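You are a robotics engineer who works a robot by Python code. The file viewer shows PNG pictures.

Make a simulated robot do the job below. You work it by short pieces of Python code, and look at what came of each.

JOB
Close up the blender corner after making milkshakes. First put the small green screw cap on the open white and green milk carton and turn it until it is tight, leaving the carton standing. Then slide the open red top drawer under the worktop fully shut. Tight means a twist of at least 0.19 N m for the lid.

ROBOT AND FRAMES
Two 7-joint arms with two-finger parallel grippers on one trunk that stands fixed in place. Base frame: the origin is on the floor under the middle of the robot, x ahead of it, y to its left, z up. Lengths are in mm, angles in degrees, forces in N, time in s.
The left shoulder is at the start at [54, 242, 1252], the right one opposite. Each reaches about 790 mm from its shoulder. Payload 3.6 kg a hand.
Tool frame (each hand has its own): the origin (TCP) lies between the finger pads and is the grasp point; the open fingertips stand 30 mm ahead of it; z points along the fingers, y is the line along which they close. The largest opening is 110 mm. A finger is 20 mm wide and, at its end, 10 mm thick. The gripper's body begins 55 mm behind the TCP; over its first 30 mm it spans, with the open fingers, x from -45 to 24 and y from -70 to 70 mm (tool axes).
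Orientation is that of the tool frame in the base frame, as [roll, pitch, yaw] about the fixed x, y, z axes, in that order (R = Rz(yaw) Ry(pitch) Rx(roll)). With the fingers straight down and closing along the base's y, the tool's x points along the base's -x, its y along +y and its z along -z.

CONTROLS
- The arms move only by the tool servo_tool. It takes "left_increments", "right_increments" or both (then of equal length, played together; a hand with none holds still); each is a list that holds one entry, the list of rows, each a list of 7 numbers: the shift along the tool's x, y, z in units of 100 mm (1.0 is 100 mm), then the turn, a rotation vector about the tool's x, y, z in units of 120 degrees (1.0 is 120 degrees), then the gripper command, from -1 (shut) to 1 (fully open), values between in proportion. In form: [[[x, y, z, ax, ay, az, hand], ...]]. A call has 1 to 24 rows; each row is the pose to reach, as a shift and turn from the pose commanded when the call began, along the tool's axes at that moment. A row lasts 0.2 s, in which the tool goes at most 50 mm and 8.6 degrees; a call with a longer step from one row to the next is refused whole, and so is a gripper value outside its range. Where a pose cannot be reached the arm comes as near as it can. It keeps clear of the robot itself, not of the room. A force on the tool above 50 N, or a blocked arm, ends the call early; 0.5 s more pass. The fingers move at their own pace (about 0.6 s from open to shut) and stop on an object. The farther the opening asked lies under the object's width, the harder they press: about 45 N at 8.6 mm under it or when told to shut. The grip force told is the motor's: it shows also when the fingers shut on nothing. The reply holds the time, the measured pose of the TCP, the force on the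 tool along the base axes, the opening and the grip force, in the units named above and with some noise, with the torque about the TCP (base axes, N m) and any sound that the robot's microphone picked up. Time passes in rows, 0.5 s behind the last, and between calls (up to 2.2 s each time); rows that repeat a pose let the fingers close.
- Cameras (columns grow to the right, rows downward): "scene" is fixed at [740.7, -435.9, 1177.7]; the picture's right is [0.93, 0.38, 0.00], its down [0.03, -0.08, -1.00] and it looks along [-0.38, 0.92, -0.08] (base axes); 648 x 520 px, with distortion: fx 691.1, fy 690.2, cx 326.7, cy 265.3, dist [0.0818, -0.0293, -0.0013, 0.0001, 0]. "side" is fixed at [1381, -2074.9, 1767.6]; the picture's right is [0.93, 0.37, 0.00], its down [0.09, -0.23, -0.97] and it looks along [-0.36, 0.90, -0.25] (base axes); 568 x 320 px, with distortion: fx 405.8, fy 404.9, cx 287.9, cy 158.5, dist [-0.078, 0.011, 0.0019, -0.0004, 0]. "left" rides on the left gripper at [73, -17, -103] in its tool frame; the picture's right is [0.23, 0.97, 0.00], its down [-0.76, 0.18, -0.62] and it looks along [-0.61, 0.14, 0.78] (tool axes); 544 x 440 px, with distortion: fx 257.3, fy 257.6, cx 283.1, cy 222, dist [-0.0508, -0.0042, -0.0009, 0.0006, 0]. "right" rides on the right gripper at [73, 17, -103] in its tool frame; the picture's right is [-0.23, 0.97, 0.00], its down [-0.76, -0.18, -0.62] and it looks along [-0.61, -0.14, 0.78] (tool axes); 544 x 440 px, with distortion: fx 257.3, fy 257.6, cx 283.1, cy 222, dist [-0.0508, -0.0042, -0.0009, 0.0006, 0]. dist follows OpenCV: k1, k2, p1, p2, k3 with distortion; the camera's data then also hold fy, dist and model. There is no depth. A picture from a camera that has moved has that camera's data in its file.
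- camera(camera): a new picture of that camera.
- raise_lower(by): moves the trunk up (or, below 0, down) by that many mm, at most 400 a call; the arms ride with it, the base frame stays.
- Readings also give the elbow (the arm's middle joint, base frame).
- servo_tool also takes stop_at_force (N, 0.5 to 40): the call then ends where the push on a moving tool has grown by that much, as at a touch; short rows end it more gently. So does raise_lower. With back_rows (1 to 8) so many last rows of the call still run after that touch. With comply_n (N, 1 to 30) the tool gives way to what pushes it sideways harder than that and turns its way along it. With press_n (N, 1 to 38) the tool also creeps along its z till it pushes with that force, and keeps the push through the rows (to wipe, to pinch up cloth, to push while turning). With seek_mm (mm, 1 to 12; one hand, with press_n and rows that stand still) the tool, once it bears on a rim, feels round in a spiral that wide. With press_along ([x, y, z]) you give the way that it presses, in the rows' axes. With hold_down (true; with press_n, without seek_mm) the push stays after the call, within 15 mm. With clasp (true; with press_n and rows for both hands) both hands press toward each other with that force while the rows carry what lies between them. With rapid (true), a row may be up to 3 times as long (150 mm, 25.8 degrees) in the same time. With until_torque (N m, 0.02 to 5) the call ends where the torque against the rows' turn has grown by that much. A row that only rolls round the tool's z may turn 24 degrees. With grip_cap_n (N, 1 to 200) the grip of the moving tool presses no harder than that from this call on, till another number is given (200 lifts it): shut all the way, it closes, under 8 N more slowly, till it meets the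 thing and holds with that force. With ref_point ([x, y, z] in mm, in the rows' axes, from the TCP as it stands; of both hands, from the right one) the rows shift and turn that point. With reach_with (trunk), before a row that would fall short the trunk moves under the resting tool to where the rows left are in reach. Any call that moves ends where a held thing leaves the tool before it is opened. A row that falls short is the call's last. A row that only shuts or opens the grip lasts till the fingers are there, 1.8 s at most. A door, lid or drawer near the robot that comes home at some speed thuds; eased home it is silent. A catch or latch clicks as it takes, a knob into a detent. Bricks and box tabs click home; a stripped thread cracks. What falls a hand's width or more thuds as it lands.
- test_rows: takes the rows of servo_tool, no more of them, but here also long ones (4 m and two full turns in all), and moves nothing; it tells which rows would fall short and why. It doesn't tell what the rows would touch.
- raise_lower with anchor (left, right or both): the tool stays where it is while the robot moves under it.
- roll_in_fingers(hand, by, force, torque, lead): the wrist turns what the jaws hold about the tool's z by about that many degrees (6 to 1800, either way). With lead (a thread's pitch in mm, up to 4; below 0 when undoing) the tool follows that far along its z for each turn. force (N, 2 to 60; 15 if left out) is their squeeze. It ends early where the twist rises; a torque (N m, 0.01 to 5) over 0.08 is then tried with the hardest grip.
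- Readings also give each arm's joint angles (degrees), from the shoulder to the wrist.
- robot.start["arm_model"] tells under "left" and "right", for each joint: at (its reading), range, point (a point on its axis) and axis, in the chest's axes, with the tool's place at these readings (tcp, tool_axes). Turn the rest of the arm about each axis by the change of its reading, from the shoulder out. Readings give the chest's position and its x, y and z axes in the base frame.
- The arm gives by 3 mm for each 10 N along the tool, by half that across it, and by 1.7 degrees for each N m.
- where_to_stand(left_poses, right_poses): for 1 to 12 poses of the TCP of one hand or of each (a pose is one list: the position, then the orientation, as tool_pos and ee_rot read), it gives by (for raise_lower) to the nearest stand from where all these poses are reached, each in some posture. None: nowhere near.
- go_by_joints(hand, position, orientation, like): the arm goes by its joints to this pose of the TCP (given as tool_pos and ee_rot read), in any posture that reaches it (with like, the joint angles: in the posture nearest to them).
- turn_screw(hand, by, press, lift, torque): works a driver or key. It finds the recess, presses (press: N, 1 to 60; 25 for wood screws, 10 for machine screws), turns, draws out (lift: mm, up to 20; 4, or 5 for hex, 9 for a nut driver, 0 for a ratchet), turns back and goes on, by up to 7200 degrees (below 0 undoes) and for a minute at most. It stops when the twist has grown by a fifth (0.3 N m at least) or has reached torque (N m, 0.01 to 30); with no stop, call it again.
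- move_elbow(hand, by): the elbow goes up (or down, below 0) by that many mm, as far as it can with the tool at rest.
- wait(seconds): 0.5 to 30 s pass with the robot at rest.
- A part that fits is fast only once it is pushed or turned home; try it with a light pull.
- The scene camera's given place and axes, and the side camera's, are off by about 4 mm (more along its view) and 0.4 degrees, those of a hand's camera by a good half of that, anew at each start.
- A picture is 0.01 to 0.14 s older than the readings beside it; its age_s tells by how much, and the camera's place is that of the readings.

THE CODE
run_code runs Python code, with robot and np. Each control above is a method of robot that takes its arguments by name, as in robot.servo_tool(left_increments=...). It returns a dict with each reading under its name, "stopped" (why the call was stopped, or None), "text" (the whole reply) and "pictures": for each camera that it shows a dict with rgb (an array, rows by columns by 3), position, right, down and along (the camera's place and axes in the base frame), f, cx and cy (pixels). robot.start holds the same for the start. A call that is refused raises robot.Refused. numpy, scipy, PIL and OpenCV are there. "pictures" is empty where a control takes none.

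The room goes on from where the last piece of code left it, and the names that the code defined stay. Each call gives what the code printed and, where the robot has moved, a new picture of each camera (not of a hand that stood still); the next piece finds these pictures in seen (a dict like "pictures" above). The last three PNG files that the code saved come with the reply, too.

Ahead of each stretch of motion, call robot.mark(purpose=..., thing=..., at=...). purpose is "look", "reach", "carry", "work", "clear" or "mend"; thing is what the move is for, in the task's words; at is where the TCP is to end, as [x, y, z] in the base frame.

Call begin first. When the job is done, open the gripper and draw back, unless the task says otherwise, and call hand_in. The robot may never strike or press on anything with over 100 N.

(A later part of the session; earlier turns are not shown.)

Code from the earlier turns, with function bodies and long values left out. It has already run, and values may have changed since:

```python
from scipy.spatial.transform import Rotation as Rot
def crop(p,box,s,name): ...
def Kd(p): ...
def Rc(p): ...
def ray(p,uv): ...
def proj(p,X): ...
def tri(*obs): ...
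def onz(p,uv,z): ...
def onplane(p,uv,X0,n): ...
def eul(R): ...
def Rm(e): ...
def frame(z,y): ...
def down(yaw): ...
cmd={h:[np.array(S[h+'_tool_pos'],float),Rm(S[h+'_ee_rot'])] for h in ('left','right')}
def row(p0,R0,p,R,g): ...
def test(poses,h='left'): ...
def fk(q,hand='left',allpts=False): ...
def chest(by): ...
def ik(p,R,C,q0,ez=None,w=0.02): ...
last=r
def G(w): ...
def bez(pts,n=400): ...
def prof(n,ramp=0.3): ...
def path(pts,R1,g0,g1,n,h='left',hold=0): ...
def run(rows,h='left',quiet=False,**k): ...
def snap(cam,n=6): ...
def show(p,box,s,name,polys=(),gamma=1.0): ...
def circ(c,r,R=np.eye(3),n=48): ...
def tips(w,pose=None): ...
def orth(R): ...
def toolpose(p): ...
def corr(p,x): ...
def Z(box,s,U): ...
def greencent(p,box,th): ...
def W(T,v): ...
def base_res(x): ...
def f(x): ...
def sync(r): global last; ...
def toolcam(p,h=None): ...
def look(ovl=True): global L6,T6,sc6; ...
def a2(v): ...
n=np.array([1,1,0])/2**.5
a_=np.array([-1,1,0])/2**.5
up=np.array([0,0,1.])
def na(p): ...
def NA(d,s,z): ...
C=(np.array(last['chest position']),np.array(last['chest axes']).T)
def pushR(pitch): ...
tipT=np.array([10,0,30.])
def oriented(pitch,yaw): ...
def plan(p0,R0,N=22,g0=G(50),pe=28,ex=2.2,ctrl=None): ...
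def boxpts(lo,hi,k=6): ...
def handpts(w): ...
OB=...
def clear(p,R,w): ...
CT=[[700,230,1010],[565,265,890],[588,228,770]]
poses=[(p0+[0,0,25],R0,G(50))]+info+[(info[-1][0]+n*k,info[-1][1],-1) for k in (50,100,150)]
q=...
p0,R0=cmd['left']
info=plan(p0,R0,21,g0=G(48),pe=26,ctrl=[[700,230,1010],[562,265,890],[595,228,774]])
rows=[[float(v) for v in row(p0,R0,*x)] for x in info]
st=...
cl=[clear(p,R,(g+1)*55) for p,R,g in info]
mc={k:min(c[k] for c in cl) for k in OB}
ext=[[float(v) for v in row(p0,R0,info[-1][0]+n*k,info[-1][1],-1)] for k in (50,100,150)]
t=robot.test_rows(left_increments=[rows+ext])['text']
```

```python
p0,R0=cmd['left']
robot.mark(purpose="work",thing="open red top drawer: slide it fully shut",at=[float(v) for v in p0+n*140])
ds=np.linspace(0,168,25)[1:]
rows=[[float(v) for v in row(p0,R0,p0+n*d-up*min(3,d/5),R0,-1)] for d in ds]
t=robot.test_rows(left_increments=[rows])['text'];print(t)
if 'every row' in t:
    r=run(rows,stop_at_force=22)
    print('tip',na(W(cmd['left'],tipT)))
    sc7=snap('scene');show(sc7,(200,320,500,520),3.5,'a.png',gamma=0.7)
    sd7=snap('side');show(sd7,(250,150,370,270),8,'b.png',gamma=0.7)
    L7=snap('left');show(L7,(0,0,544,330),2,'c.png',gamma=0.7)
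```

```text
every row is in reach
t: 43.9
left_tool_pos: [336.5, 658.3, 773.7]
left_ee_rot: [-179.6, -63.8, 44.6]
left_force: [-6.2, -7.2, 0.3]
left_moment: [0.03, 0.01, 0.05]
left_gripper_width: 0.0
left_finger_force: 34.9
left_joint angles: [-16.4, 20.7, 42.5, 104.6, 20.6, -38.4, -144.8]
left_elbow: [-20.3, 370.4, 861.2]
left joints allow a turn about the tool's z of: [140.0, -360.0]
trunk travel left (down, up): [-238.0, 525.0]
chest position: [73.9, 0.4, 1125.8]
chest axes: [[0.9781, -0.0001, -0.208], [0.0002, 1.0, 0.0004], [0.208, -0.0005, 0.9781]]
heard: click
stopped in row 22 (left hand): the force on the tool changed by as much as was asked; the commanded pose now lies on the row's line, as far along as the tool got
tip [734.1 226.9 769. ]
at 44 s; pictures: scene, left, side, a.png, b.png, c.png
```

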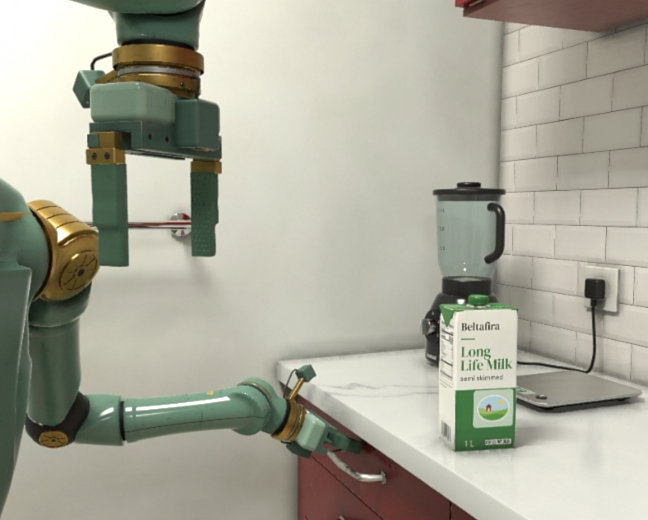

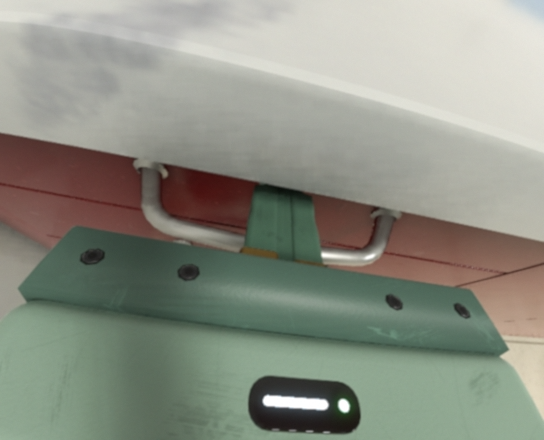

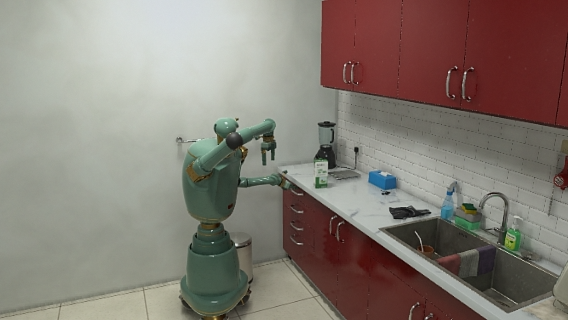

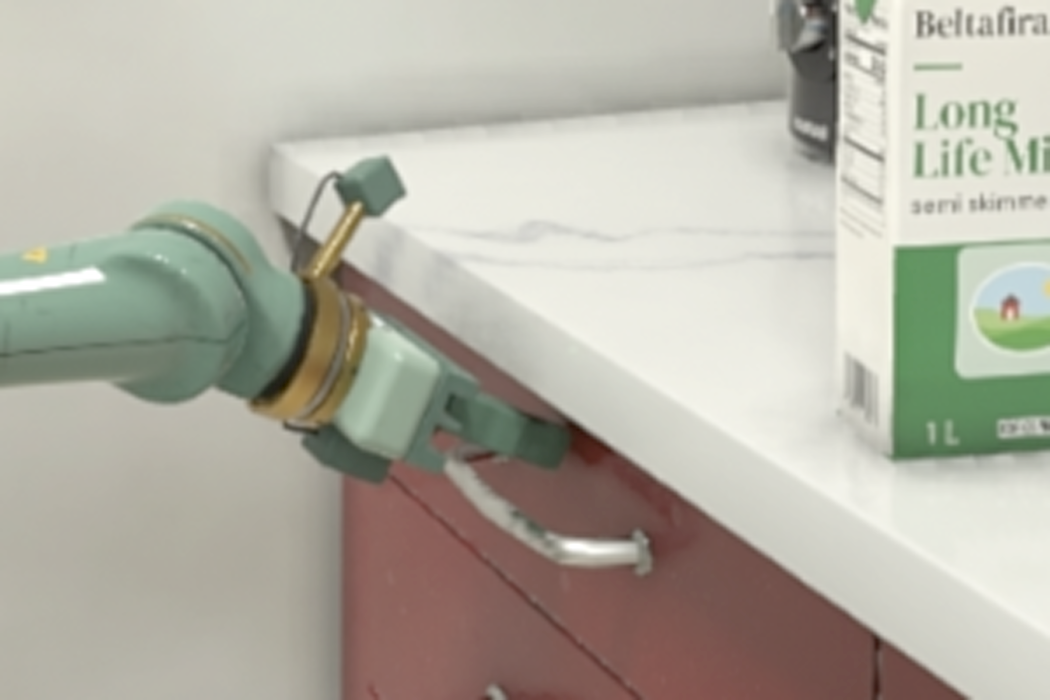

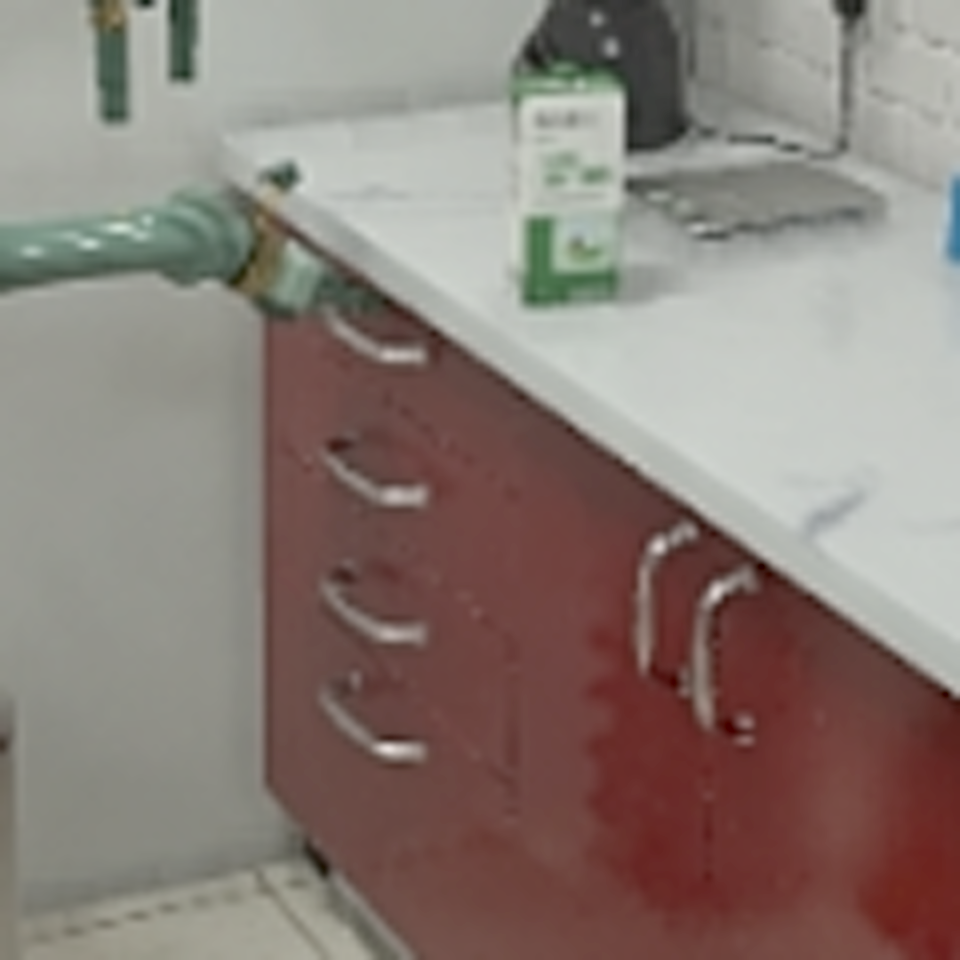

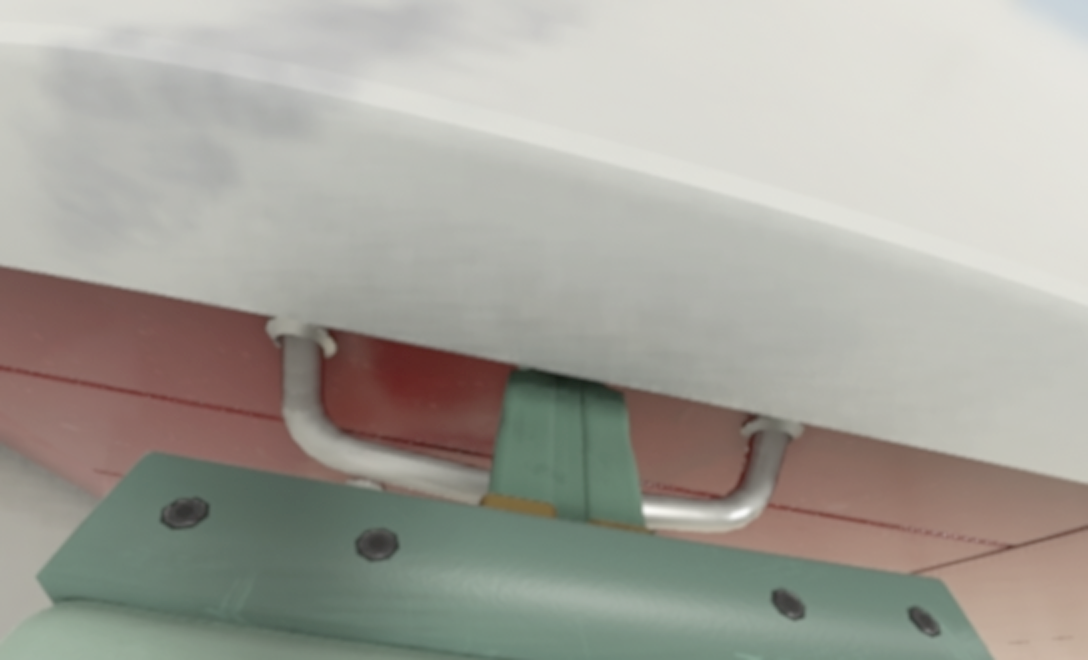

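```python
p0,R0=cmd['left'];end=p0-n*140+up*15
robot.mark(purpose="clear",thing="red top drawer",at=[float(v) for v in end])
rows=[[float(v) for v in row(p0,R0,p0-n*140*s+up*15*s*s,R0,-1+2*np.clip((s-0.2)/0.75,0,1))] for s in prof(8)]
t=robot.test_rows(left_increments=[rows])['text'];print(t)
if 'every row' in t:
    r=run(rows)
    sc8=snap('scene');show(sc8,(250,270,560,520),3.5,'a.png',gamma=0.7)
    L8=snap('left');show(L8,(0,0,544,330),2,'c.png',gamma=0.7)
```

```text
every row is in reach
t: 45.9
left_tool_pos: [237.4, 556.8, 786.2]
left_ee_rot: [180.0, -64.3, 45.1]
left_force: [-0.8, 0.0, 1.1]
left_moment: [0.0, 0.02, 0.02]
left_gripper_width: 109.9
left_finger_force: 0.0
left_joint angles: [-34.4, 0.7, 44.0, 127.5, 16.0, -33.5, -145.5]
left_elbow: [-118.8, 265.9, 889.9]
left joints allow a turn about the tool's z of: [120.0, -40.0]
trunk travel left (down, up): [-238.0, 525.0]
chest position: [74.3, 0.8, 1126.4]
chest axes: [[0.9781, 0.0, -0.208], [0.0, 1.0, -0.0001], [0.208, 0.0001, 0.9781]]
at 46 s; pictures: scene, left, side, a.png, c.png
```

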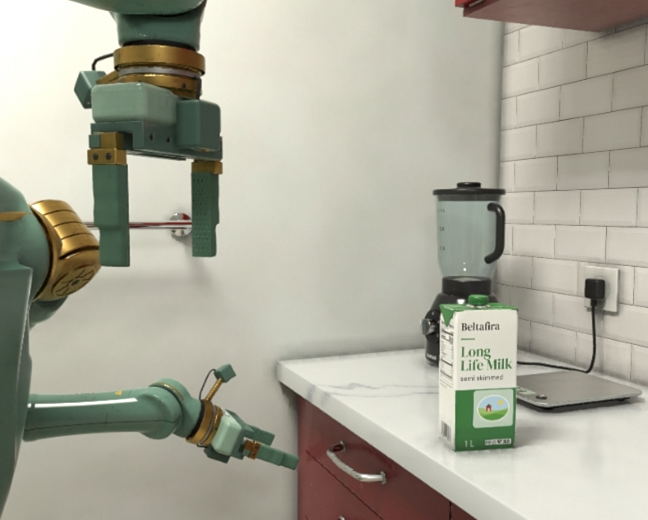

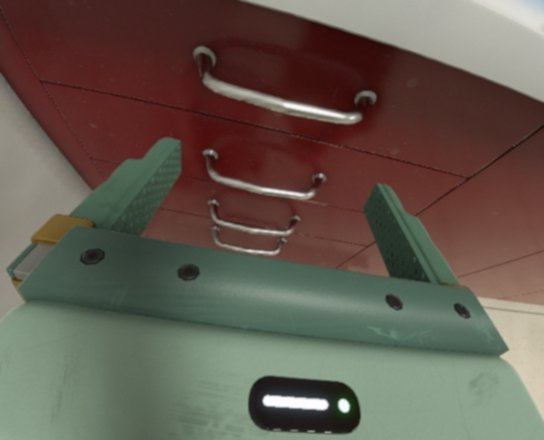

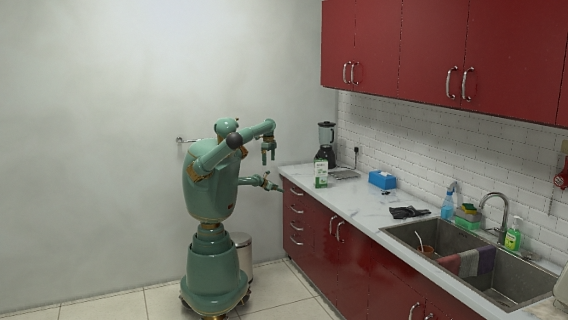

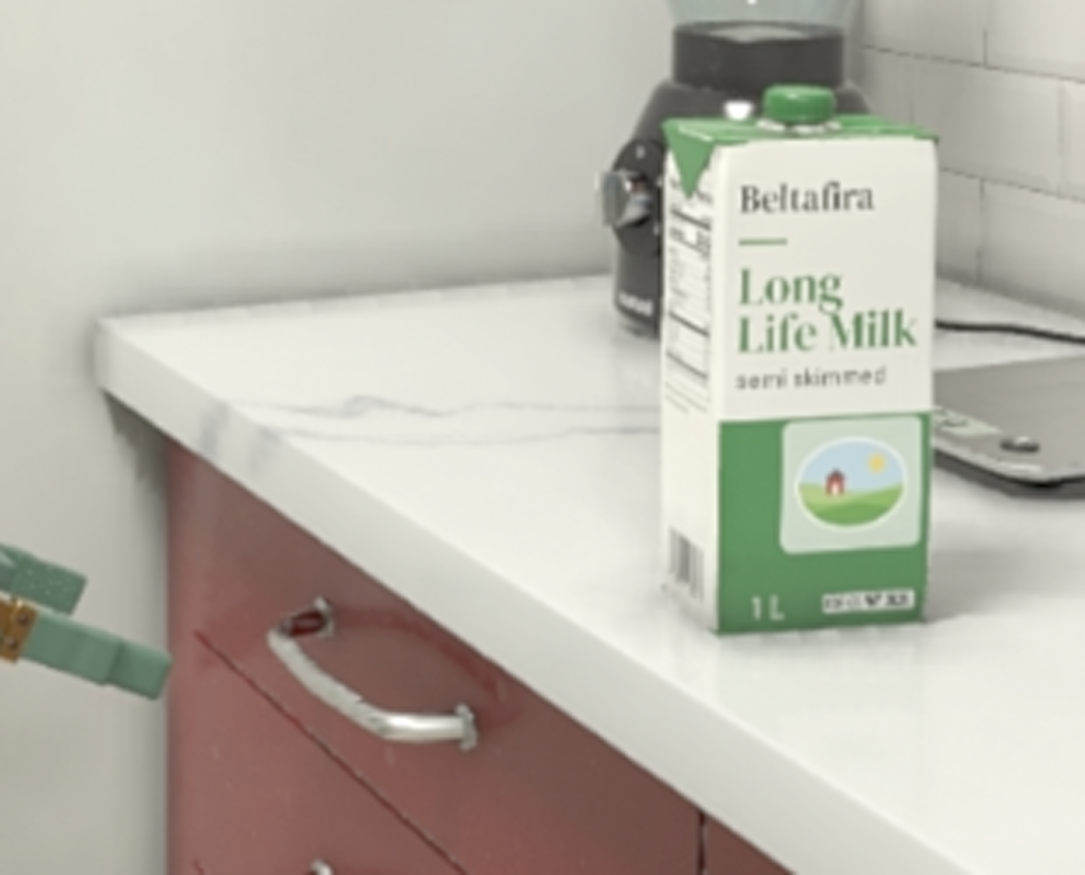

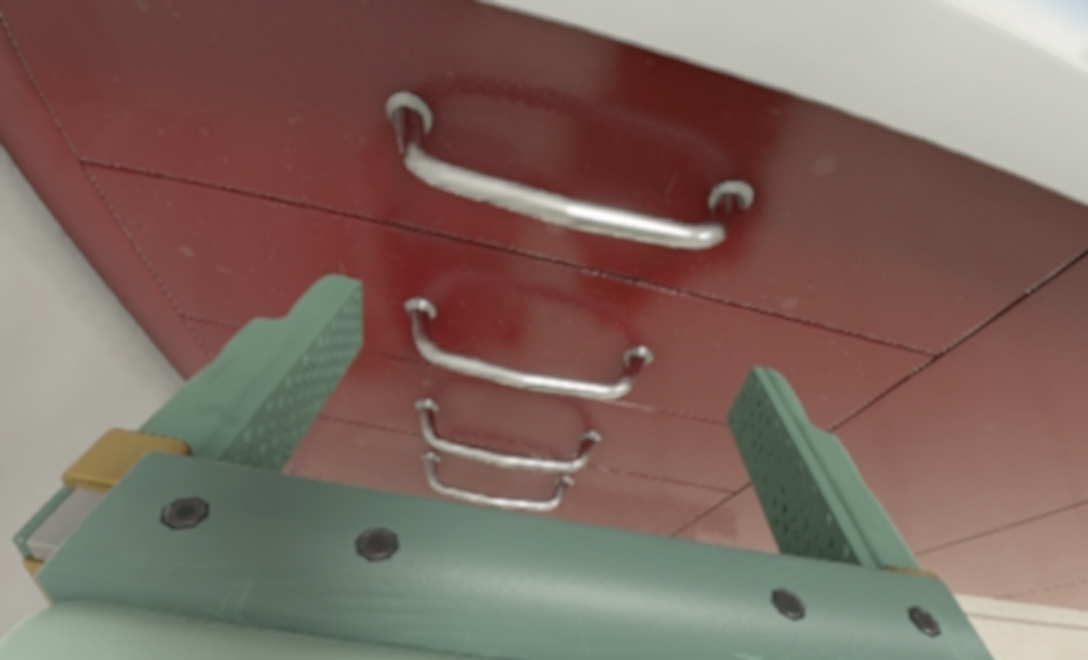

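Request:
hand_in()

```text
Handed in.
```

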